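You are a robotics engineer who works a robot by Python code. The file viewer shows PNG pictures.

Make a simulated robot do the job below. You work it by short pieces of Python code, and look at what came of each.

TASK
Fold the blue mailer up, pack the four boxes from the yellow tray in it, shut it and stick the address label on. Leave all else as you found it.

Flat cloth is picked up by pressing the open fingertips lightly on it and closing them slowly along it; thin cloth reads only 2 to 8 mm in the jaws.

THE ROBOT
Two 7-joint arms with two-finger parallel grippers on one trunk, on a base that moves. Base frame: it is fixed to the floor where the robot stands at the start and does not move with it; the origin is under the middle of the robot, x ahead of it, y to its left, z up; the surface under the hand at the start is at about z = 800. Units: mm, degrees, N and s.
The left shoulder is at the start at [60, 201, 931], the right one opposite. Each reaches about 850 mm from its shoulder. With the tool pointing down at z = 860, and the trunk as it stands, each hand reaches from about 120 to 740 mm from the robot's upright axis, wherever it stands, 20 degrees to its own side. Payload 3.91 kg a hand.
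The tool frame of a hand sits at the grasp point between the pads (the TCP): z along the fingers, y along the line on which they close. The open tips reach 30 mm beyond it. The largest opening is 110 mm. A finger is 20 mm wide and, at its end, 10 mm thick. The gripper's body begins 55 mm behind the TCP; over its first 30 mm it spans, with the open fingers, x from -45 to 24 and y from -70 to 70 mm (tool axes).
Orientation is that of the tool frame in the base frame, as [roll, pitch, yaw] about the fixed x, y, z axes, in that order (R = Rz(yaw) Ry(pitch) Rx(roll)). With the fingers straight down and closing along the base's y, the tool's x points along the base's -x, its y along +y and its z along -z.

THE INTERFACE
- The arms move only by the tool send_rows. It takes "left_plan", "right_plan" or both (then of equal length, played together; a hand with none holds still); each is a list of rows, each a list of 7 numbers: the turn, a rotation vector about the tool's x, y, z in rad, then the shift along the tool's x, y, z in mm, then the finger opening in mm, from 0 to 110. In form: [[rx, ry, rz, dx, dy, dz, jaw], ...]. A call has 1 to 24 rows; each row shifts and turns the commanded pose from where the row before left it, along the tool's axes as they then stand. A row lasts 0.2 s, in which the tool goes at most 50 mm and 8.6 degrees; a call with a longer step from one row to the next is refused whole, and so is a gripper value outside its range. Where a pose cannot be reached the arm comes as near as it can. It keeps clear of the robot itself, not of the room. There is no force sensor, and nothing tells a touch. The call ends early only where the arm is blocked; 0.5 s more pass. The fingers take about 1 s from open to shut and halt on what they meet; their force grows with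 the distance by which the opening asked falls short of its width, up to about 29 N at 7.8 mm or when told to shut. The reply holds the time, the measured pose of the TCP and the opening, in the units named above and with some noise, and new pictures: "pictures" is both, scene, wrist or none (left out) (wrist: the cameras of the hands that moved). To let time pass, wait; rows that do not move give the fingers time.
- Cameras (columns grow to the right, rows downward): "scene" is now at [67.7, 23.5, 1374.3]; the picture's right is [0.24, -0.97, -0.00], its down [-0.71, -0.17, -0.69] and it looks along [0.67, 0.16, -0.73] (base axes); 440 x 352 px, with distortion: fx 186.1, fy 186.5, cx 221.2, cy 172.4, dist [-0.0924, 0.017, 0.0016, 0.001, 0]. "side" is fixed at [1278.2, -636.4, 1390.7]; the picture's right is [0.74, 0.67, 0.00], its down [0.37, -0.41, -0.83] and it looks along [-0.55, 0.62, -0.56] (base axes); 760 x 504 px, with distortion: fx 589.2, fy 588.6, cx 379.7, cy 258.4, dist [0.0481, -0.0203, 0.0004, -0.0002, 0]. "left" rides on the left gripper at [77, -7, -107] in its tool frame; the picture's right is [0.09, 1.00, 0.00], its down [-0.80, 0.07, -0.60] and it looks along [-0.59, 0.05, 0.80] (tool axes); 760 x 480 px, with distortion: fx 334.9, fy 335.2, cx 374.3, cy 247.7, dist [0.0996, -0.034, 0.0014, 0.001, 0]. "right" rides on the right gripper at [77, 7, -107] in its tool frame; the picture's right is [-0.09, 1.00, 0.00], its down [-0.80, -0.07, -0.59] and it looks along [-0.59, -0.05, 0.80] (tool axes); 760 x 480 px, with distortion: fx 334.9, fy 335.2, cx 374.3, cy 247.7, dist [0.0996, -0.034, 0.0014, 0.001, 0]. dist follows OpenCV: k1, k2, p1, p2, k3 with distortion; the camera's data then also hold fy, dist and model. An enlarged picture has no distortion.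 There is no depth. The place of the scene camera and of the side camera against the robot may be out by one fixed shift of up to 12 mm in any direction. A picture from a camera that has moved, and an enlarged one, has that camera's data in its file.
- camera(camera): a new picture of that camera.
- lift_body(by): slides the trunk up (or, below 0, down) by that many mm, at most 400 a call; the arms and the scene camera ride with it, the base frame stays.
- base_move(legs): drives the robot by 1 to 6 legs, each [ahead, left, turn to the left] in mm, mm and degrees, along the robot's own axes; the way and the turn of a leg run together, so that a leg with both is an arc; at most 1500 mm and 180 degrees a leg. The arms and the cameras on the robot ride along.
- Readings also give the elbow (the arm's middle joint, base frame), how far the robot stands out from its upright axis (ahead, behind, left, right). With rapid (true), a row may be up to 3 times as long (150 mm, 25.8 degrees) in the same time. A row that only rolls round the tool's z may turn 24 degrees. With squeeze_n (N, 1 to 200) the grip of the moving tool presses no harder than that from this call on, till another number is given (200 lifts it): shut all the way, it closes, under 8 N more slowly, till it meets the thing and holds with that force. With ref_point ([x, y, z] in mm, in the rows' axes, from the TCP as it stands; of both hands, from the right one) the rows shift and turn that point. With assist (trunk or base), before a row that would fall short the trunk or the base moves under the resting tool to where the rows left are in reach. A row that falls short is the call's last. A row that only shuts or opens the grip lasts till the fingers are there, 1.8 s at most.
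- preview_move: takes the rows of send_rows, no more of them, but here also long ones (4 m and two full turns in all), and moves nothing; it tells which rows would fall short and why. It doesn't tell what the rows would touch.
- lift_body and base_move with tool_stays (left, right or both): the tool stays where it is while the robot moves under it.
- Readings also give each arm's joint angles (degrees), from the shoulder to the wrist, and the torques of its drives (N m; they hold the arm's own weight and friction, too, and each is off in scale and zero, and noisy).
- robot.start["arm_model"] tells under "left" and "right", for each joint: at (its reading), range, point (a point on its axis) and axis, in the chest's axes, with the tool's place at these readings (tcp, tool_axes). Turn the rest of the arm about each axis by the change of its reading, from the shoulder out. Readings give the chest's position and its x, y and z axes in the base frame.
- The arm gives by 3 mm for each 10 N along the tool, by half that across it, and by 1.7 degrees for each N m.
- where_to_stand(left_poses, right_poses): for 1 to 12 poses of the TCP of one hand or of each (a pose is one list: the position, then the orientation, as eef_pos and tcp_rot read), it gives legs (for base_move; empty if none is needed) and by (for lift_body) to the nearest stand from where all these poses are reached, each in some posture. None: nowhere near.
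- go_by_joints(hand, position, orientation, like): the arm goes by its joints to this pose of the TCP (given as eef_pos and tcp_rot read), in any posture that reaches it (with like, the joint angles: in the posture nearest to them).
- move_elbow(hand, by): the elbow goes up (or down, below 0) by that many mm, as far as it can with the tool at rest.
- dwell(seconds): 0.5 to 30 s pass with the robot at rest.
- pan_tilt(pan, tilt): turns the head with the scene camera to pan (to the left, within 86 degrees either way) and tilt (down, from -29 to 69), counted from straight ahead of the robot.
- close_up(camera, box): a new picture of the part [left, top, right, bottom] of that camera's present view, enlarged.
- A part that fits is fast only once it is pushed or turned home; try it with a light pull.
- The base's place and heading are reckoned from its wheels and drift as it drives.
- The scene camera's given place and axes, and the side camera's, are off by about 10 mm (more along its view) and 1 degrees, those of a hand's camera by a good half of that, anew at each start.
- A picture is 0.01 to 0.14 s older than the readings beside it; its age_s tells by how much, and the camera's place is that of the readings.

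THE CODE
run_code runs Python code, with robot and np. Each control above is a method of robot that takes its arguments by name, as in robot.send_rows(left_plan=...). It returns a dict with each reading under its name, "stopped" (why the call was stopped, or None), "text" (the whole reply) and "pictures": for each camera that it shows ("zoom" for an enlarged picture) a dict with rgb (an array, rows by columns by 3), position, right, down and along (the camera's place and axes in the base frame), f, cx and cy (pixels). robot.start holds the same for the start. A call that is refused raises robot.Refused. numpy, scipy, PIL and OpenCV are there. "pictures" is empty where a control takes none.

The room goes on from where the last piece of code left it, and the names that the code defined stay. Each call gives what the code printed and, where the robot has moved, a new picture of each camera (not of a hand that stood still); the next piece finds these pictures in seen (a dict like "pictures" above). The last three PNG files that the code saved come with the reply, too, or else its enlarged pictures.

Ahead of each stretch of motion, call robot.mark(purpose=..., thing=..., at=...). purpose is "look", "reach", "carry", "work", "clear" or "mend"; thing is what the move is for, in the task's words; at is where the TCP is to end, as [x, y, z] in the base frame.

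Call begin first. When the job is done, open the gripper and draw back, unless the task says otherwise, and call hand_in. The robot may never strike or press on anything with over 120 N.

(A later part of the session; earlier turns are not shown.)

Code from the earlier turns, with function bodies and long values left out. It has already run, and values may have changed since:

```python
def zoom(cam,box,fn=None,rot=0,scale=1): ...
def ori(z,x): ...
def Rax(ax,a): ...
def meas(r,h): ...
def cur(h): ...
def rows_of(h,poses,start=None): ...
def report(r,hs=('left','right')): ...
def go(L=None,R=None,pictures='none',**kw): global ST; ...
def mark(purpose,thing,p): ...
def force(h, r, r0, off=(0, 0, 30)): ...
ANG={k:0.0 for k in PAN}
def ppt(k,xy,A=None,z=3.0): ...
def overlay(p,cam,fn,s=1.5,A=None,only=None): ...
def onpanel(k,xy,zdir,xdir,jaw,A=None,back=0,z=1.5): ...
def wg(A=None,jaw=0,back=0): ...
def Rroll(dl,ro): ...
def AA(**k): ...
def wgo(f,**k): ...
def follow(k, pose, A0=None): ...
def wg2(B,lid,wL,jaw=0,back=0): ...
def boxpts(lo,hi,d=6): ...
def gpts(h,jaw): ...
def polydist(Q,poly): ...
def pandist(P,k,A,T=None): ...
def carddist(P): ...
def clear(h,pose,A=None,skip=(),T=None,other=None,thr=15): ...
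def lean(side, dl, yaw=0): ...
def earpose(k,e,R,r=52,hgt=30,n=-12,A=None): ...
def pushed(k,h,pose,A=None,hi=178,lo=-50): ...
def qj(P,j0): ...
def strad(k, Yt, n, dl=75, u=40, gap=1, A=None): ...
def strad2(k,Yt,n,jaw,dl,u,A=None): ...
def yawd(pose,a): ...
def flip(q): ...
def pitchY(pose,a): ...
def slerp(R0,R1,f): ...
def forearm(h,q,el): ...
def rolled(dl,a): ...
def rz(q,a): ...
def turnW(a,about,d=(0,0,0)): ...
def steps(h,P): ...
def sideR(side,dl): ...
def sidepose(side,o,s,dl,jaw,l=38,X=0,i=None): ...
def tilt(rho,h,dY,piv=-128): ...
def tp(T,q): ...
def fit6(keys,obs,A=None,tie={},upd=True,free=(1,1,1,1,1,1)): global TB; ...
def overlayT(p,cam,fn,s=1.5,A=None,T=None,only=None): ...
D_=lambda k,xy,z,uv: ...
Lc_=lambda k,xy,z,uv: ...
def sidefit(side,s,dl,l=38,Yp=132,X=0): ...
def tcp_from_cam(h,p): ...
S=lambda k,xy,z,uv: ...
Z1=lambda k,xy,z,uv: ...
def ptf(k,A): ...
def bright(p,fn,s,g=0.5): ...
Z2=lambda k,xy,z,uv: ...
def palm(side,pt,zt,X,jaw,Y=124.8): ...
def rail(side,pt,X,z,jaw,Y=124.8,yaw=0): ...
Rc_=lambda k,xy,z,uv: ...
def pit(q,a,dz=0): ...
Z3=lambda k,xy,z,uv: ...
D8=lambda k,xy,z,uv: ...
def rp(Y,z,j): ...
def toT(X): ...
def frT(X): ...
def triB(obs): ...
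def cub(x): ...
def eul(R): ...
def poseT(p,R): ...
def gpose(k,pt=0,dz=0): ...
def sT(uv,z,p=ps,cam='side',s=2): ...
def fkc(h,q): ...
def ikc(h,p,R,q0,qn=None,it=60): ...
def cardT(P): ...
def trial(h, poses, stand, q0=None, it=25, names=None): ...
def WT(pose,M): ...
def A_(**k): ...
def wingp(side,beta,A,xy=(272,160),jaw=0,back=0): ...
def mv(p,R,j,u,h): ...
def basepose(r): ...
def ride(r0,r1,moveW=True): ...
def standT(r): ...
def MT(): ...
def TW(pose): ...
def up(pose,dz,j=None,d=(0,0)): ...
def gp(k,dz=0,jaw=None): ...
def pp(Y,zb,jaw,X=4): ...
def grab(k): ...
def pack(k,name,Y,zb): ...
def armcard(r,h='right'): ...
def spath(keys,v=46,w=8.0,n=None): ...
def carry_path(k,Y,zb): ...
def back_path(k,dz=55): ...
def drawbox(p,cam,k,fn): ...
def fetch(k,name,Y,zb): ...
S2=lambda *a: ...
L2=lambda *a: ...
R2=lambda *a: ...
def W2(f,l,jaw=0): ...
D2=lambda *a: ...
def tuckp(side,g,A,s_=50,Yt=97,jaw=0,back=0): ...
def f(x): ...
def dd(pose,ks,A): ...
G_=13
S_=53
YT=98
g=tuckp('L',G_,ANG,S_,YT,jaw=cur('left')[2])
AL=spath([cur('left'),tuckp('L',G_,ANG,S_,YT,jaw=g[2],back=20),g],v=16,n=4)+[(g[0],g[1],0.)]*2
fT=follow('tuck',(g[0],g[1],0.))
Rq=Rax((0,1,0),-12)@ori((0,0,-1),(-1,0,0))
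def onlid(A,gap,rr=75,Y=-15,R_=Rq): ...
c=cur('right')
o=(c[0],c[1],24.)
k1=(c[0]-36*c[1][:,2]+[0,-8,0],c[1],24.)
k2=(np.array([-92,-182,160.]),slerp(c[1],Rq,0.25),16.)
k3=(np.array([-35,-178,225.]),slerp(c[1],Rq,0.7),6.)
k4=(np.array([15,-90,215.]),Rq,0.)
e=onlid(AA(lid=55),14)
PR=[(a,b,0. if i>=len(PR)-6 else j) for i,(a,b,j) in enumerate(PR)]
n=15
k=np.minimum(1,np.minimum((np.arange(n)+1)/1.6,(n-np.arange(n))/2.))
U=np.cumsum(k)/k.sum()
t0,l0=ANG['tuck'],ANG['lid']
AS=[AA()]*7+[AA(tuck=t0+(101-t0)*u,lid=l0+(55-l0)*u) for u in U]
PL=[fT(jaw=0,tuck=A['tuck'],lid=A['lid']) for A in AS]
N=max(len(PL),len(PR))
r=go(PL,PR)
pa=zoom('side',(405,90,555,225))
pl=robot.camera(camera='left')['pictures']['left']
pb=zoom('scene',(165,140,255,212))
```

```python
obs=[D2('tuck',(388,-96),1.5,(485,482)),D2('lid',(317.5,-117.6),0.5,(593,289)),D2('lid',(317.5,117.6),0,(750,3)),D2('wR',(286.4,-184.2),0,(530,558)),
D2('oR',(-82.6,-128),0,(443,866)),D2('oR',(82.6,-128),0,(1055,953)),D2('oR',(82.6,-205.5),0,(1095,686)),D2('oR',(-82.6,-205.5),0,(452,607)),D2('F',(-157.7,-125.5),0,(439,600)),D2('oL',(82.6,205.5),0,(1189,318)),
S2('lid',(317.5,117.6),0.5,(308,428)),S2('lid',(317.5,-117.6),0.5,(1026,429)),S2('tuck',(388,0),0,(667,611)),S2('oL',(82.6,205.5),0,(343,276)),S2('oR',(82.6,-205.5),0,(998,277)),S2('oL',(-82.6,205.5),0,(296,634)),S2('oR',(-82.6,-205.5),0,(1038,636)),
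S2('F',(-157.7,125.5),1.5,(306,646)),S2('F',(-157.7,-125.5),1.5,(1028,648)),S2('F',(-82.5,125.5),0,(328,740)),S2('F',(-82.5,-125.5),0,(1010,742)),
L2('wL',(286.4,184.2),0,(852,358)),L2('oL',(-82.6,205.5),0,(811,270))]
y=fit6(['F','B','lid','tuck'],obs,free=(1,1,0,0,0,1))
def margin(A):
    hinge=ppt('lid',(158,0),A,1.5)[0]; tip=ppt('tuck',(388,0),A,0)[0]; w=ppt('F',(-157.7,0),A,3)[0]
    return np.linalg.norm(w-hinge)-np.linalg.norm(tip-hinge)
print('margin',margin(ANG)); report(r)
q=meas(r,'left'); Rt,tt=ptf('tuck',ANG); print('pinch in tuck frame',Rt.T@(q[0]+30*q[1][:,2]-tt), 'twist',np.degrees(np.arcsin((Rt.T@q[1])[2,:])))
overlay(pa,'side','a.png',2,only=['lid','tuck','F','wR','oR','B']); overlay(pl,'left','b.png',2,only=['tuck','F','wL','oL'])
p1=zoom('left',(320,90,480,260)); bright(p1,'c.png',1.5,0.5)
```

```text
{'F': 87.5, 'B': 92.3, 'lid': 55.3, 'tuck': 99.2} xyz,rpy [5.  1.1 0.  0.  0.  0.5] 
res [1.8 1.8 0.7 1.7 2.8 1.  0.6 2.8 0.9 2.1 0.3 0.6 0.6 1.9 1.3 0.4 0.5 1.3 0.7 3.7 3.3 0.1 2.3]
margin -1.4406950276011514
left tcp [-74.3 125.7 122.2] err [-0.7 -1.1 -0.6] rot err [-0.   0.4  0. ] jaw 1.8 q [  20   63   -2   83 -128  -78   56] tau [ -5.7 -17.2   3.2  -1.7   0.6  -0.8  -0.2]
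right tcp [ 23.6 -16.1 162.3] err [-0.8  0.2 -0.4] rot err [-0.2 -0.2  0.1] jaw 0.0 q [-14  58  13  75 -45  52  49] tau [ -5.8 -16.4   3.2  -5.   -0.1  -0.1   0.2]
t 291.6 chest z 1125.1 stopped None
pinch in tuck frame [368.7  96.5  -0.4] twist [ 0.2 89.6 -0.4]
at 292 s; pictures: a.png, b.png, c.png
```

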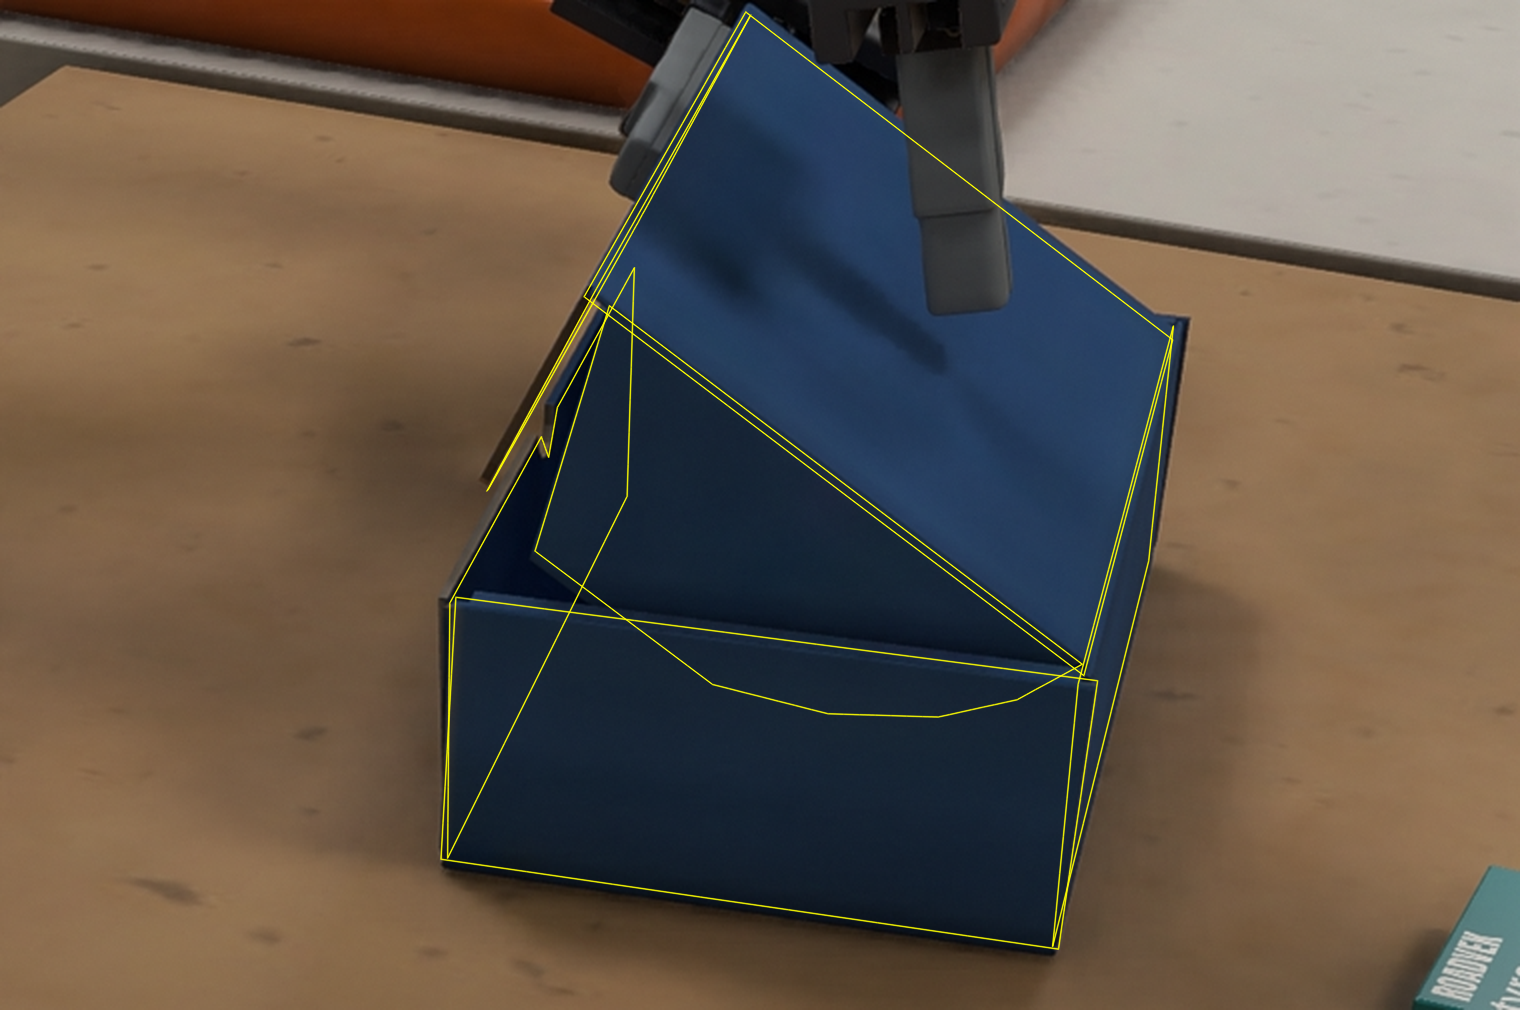

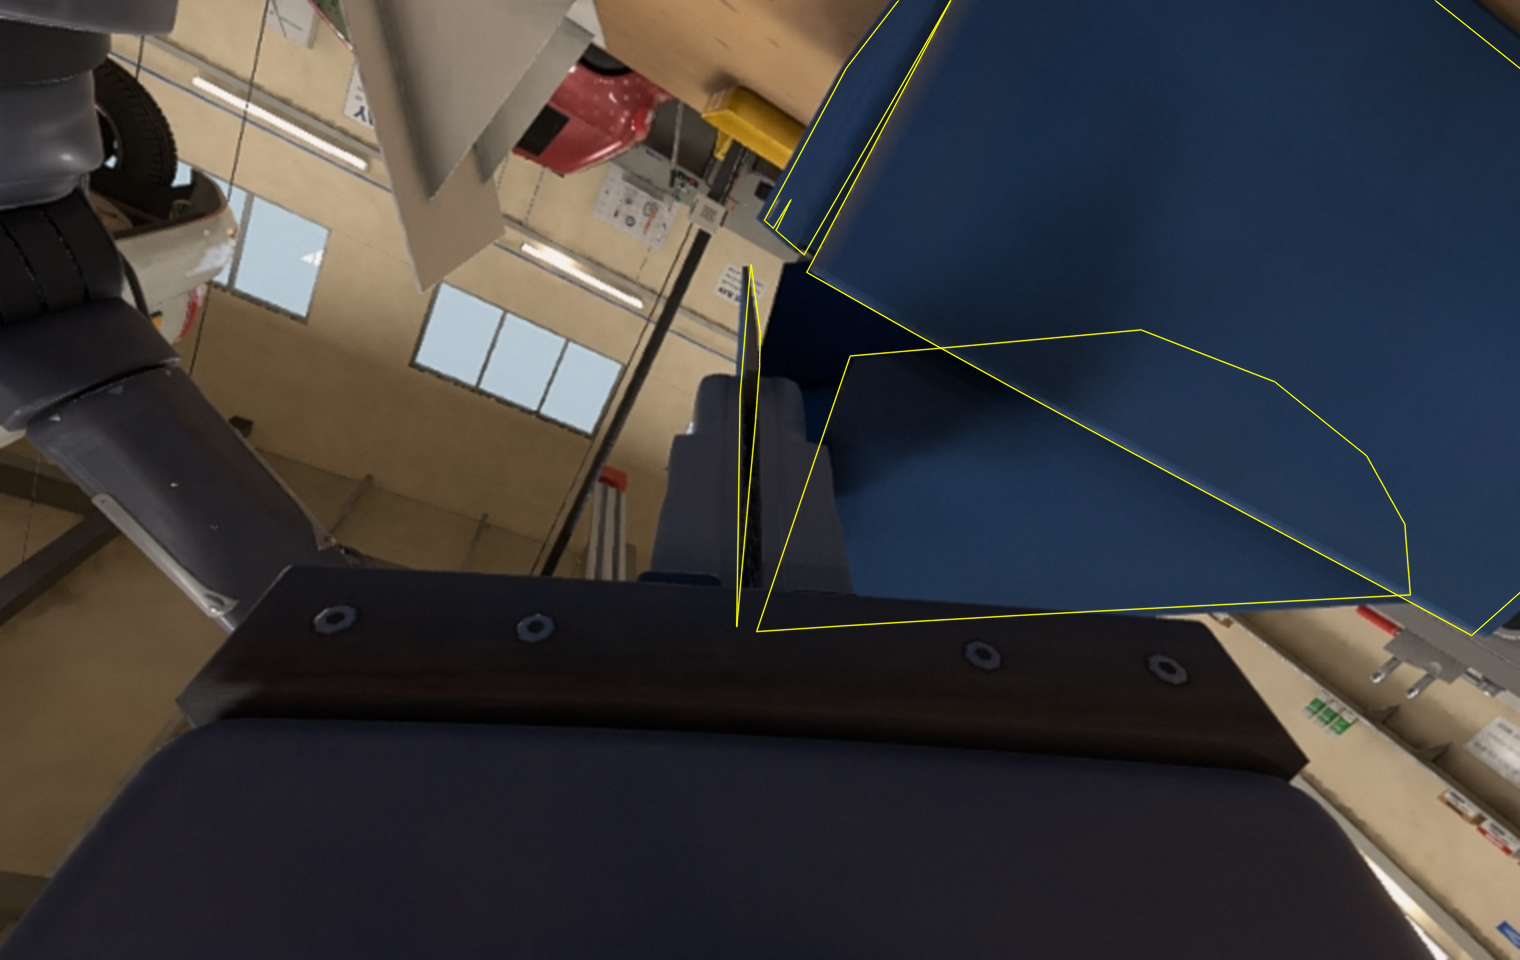

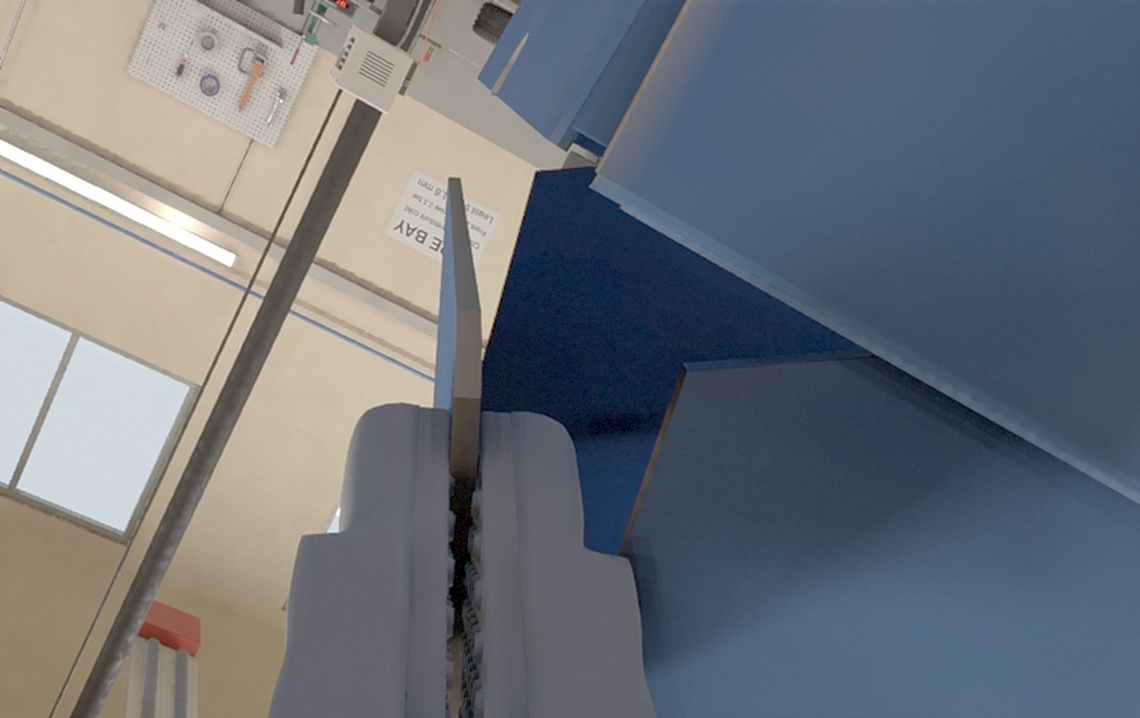

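```python
fT=follow('tuck',cur('left')); A1=dict(ANG); r0=r
RR=40; YY=15
def press(A,dz): return up(onlid(A,0,RR,YY),-dz)
c=cur('right')
PR=spath([c,press(A1,-14),press(A1,-2)],v=24,n=3)+[press(A1,2),press(A1,4.5)]
PL=[cur('left')]*len(PR)
for u in (0.25,0.55,0.85,1):
    A=AA(B=A1['B']+(87-A1['B'])*u,lid=A1['lid']+(65.5-A1['lid'])*u,tuck=A1['tuck']+(100-A1['tuck'])*u)
    PL.append(fT(jaw=0,B=A['B'],lid=A['lid'],tuck=A['tuck'])); PR.append(press(A,4.5))
for a,b in zip(PL,PR): print(a[0],b[0])
print(margin(A),ppt('tuck',(388,0),A,0),clear('left',PL[-1],A,skip=(('f+','tuck'),('f-','tuck')),other=PR[-1],thr=20),clear('right',PR[-1],A,thr=20))
t=robot.preview_move(left_plan=rows_of('left',PL),right_plan=rows_of('right',PR))['text']; print(t)
if 'every row' in t:
    mark('work','blue mailer: steady the box and lead the tuck over the front wall',PR[-1][0])
    r=go(PL,PR); ANG.update(A); print(force('right',r,r0),force('left',r,r0))
    pa=zoom('side',(405,90,555,225)); bright(pa,'a.png',2,0.6)
    p1=zoom('left',(320,90,480,260)); bright(p1,'b.png',2,0.5)
    pb=zoom('scene',(165,140,255,212)); bright(pb,'c.png',2.5,0.6)
    pl=robot.camera(camera='left')['pictures']['left']
```

```text
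[-73.7 126.8 122.8] [ 40.1   3.7 158.6]
[-73.7 126.8 122.8] [ 48.4  14.2 148.9]
[-73.7 126.8 122.8] [ 49.   15.  132.8]
[-73.7 126.8 122.8] [ 49.   15.  128.8]
[-73.7 126.8 122.8] [ 49.   15.  126.3]
[-72.7 126.8 119.5] [ 50.3  15.  125.7]
[-71.5 126.8 115.5] [ 51.8  15.  124.8]
[-70.1 126.8 111.4] [ 53.4  15.  123.9]
[-69.4 126.8 109.4] [ 54.2  15.  123.4]
6.508140774870867 [[-77.7   0.   83.8]] [(1.0, 'f+', 'wL'), (12.4, 'f-', 'wL'), (14.1, 'f+', 'sL'), (14.2, 'f+', 'iL'), (15.1, 'f+', 'oL'), (17.3, 'f-', 'iL'), (17.3, 'f-', 'sL'), (18.0, 'f-', 'F'), (18.9, 'f+', 'F'), (19.0, 'f-', 'oL'), (19.5, 'f+', 'eFL')] [(-1.0, 'f+', 'lid'), (-1.0, 'f-', 'lid')]
every row is in reach
left tcp [-71.7 126.6 109.5] err [-2.3 -0.1  0.1] rot err [ 0.1  0.1 -0.3] jaw 1.8 q [  21   64   -1   82 -129  -77   49] tau [ -5.8 -17.2   3.4  -2.7   1.4  -0.2   0.1]
right tcp [ 55.5  15.7 126.5] err [1.3 0.7 3.1] rot err [-0.1 -0.3  0.2] jaw 0.0 q [-15  68  14  63 -46  54  47] tau [ -4.2 -12.4   1.7  -3.2   0.    0.    0.1]
t 293.7 chest z 1123.8 stopped None
[ 0.9 -0.1 -7.7] [ 3.9 -1.3 -1. ]
at 294 s; pictures: scene, right, left, side, a.png, b.png, c.png
```

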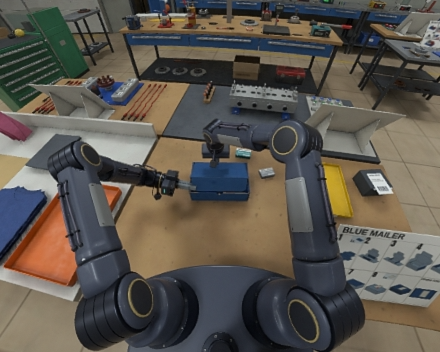

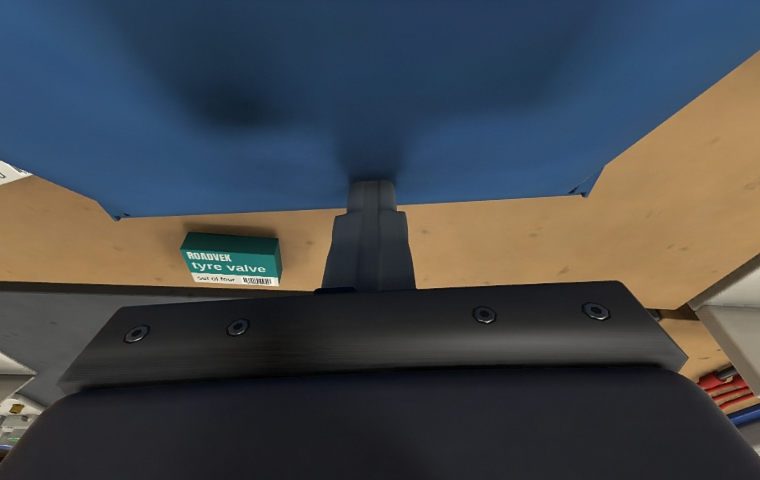

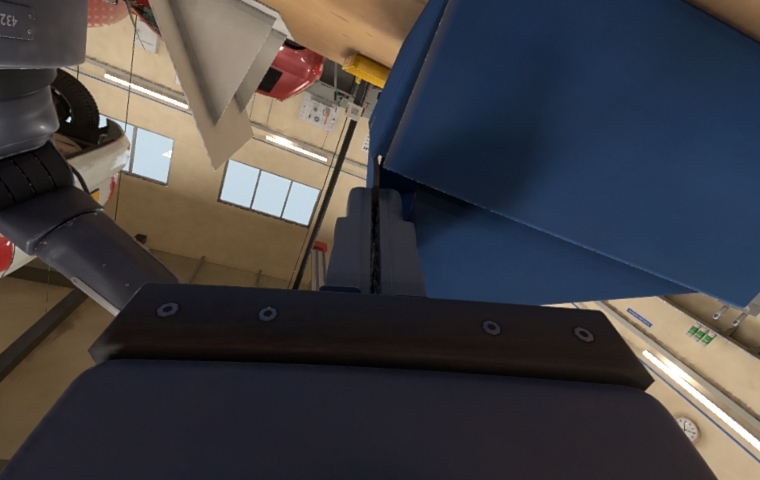

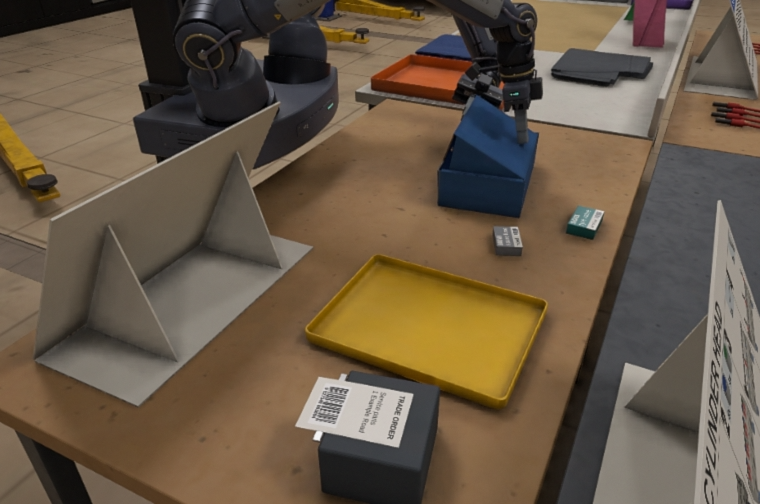

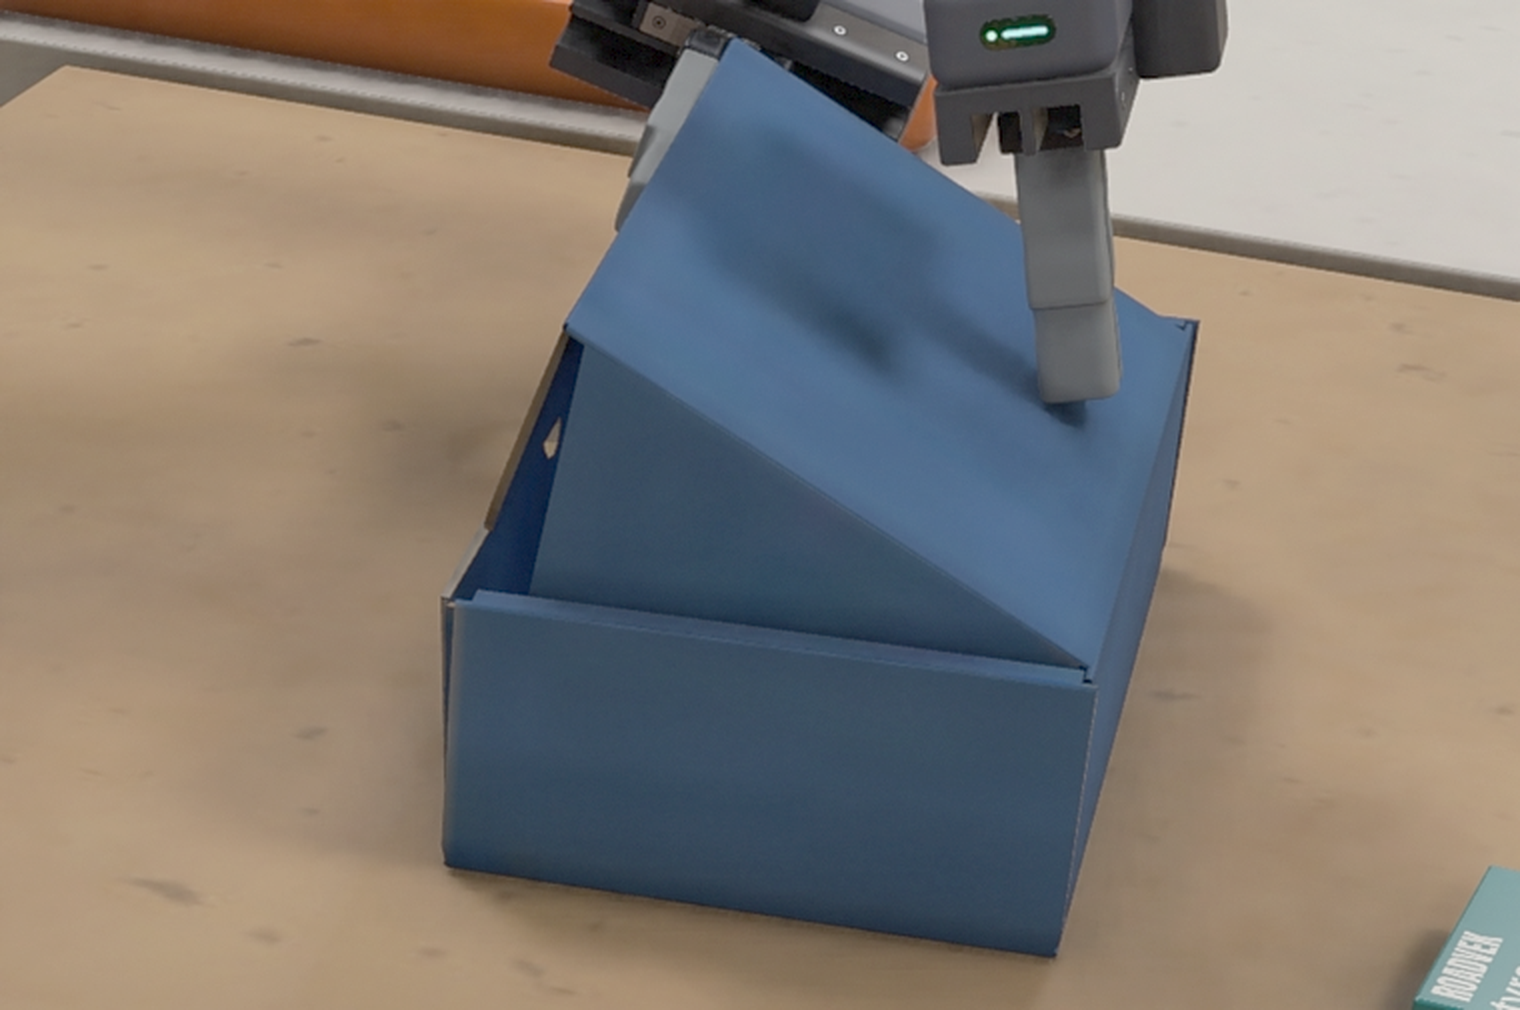

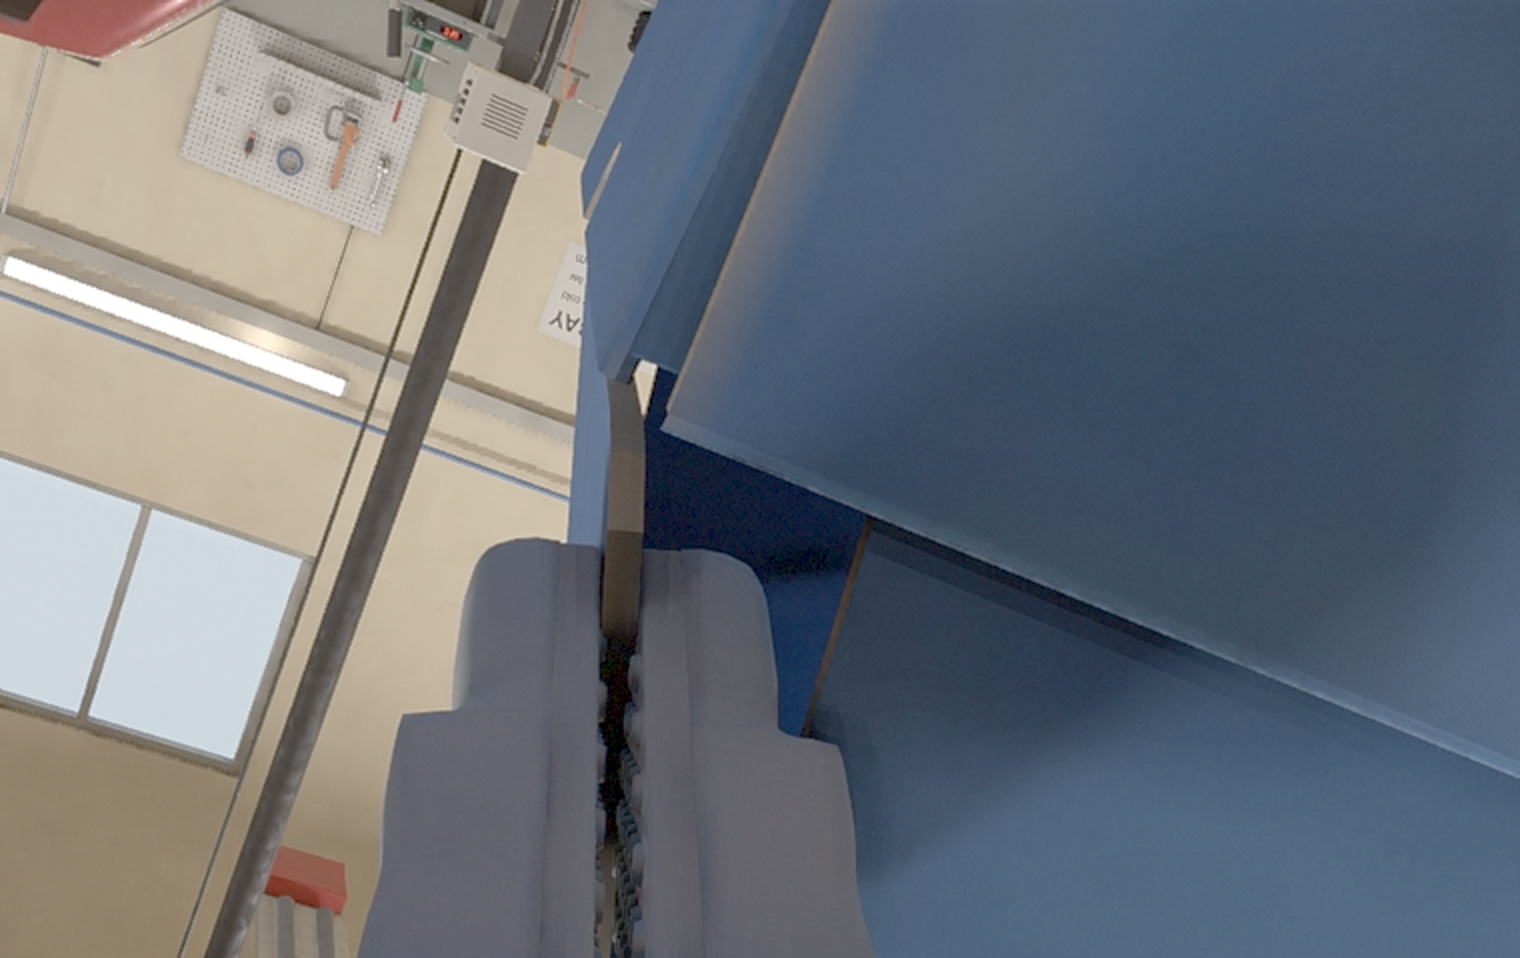

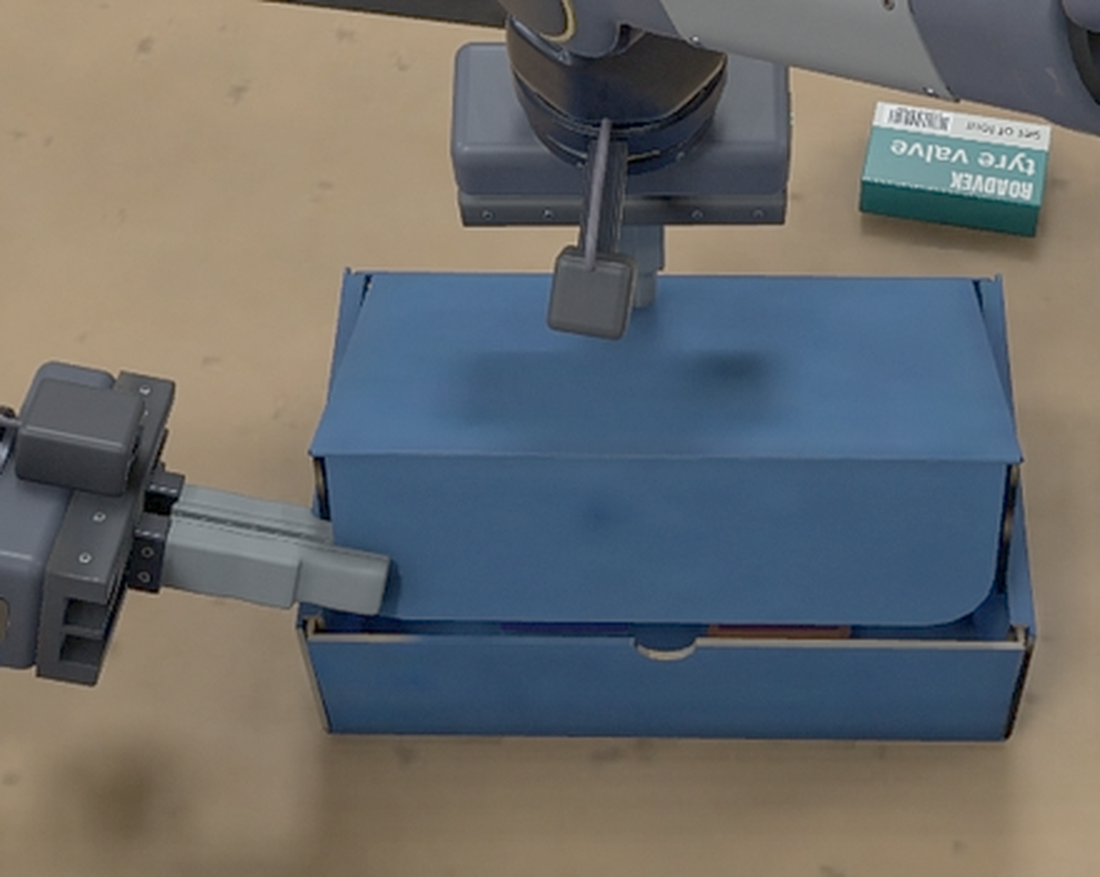

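```python
obs=[D2('tuck',(388,-96),1.5,(490,528)),D2('lid',(317.5,-117.6),0.5,(568,323)),D2('lid',(317.5,117.6),0,(735,38)),
D2('oR',(-82.6,-128),0,(446,865)),D2('oR',(82.6,-128),0,(1056,955)),D2('oR',(82.6,-205.5),0,(1097,688)),D2('oR',(-82.6,-205.5),0,(456,607)),D2('F',(-157.7,-125.5),0,(441,598)),D2('oL',(82.6,205.5),0,(1199,321)),
S2('lid',(317.5,117.6),0.5,(311,454)),S2('lid',(317.5,-117.6),0.5,(1022,461)),S2('tuck',(388,0),0,(665,623)),S2('oL',(82.6,205.5),0,(346,269)),S2('oR',(82.6,-205.5),0,(1001,276)),S2('oL',(-82.6,205.5),0,(297,625)),S2('oR',(-82.6,-205.5),0,(1037,634)),
S2('F',(-157.7,125.5),1.5,(307,637)),S2('F',(-157.7,-125.5),1.5,(1027,646)),S2('F',(-82.5,125.5),0,(329,732)),S2('F',(-82.5,-125.5),0,(1008,740)),
(p1,'left',2,'oL',(-82.6,205.5),0,(664,430)),(p1,'left',2,'tuck',(388,96),3,(645,450))]
y=fit6(['F','B','lid','tuck'],obs[:-1],free=(1,1,0,0,0,1))
print('margin',margin(ANG),ppt('tuck',(388,0),ANG,0),ppt('F',(-157.7,0),ANG,3))
overlay(p1,'left','a.png',2,only=['tuck','F','wL','oL'])
p2=zoom('side',(430,130,490,190)); bright(p2,'b.png',2,0.6)
p3=zoom('side',(490,140,550,200)); bright(p3,'c.png',2,0.6)
```

```text
{'F': 87.1, 'B': 93.0, 'lid': 58.9, 'tuck': 101.6} xyz,rpy [ 2.2 -0.3  0.   0.   0.  -0.6] 
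res [1.6 2.4 1.3 2.6 1.6 0.6 3.1 1.5 2.9 0.9 1.2 1.3 1.9 1.9 0.9 1.1 0.9 1.  2.9 2.9 5.4]
margin 1.0578155302677885 [[-83.6   0.   85. ]] [[-84.9   0.   76.7]]
at 294 s; pictures: a.png, b.png, c.png
```

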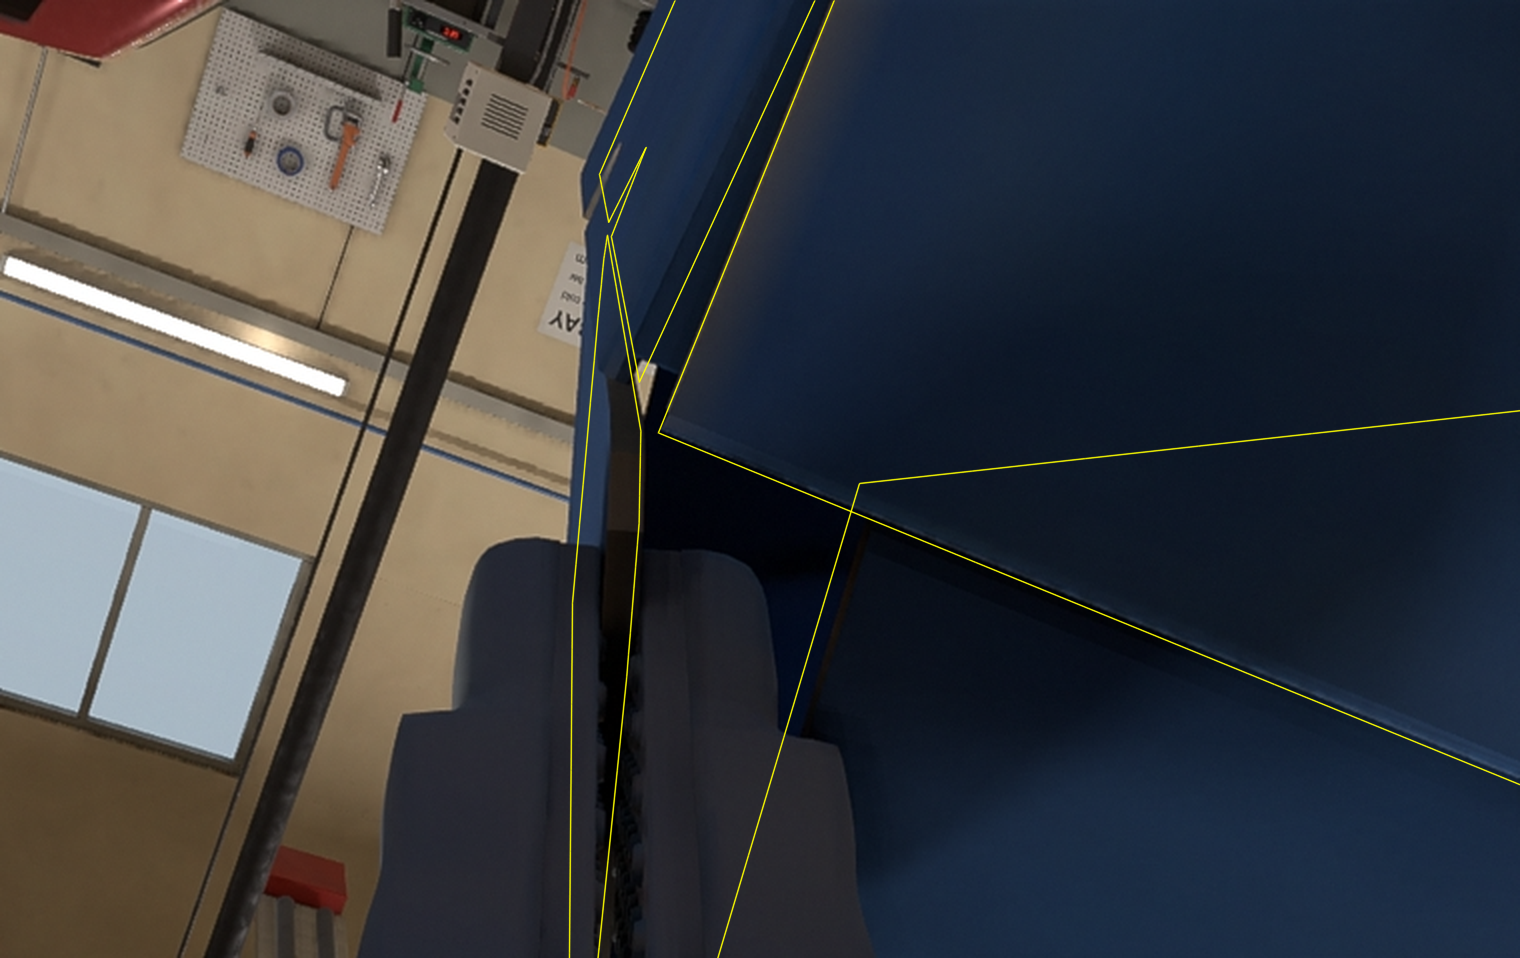

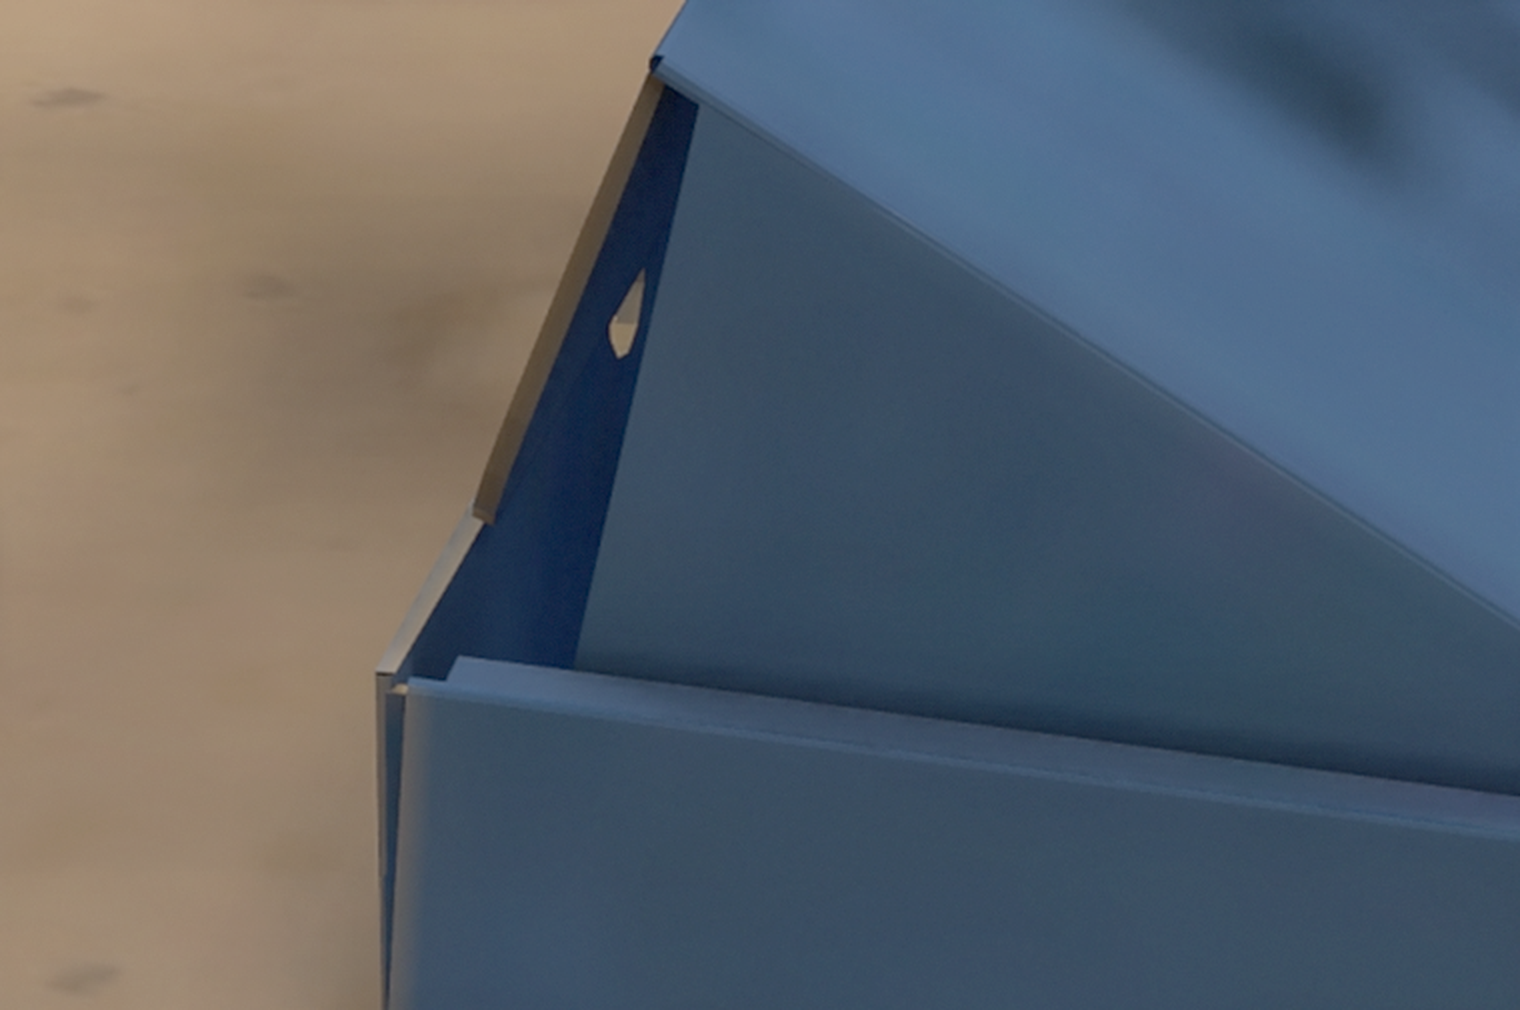

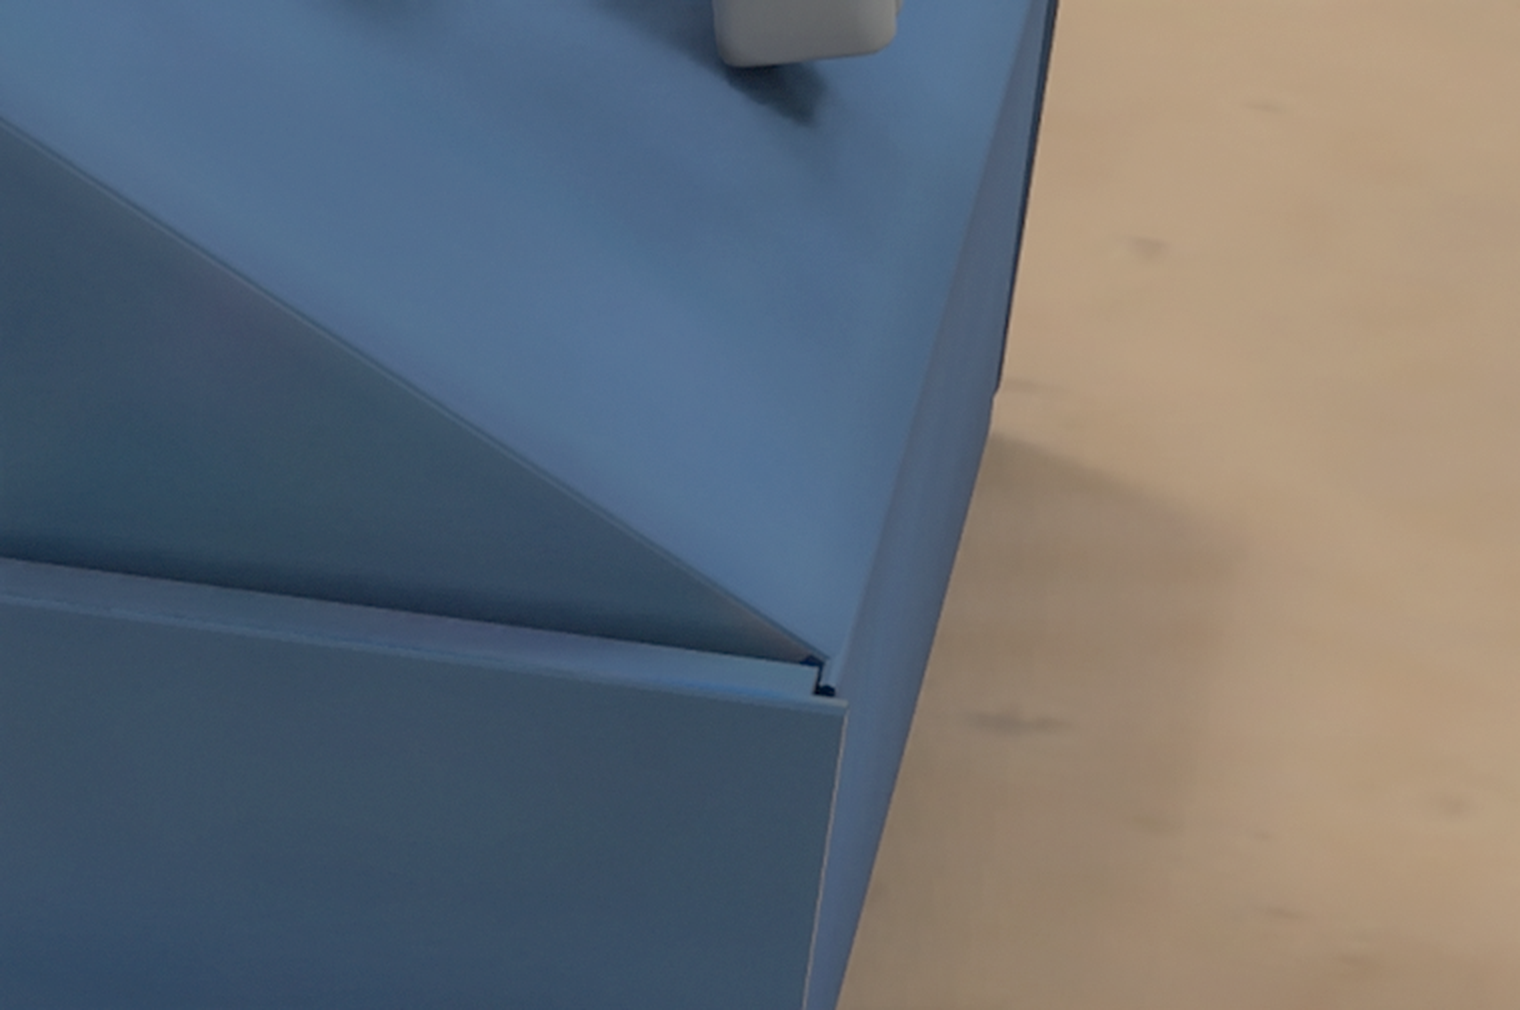

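```python
A1=dict(ANG); fT=follow('tuck',cur('left')); fm=follow('tuck',meas(r,'left')); c=cur('right')
l=A1['lid']
while dd(fm(jaw=0,lid=l+0.25),['F','sL','iL','oL'],AA(lid=l+0.25))>1.3: l+=0.25
print(l,ppt('tuck',(388,0),AA(lid=l),0))
off=c[0]-onlid(A1,0,RR,YY)[0]; print(off)
PL=[];PR=[]
for u in (0.3,0.6,0.85,1):
    A=AA(lid=A1['lid']+(l-A1['lid'])*u)
    PL.append(up(fT(jaw=0,lid=A['lid']),0,None,(0.6*min(1,2*u),0))); q=onlid(A,0,RR,YY); PR.append((q[0]+off,c[1],0.))
r0=r
mark('work','blue mailer: put the tuck flap inside the front wall',PL[-1][0])
r=go(PL,PR); ANG.update(A); print(force('right',r,r0),force('left',r,r0))
p2=zoom('side',(430,130,490,190)); bright(p2,'a.png',1.5,0.6)
p1=zoom('left',(320,90,480,260)); bright(p1,'b.png',1.5,0.5)
pb=zoom('scene',(165,140,255,212)); bright(pb,'c.png',2.5,0.6)
```

```text
63.87203828665541 [[-83.7   0.   70.8]]
[ 5.3  0.9 -4.9]
left tcp [-76.  125.7  97. ] err [-1.3 -0.5  1. ] rot err [ 0.1 -0.1 -0.2] jaw 1.8 q [  22   66    0   82 -128  -75   43] tau [ -6.3 -16.2   3.8  -2.2   1.2  -0.5   0. ]
right tcp [ 51.1  16.6 125.3] err [0.9 0.7 5. ] rot err [-0.1 -0.4  0.2] jaw 0.0 q [-15  68  14  63 -47  54  47] tau [ -5.8 -11.5   2.2  -3.1   0.2  -0.2   0.2]
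t 294.8 chest z 1123.7 stopped None
[-0.4  1.8 -0.5] [-1.5 -1.4  0.2]
at 295 s; pictures: scene, left, side, a.png, b.png, c.png
```

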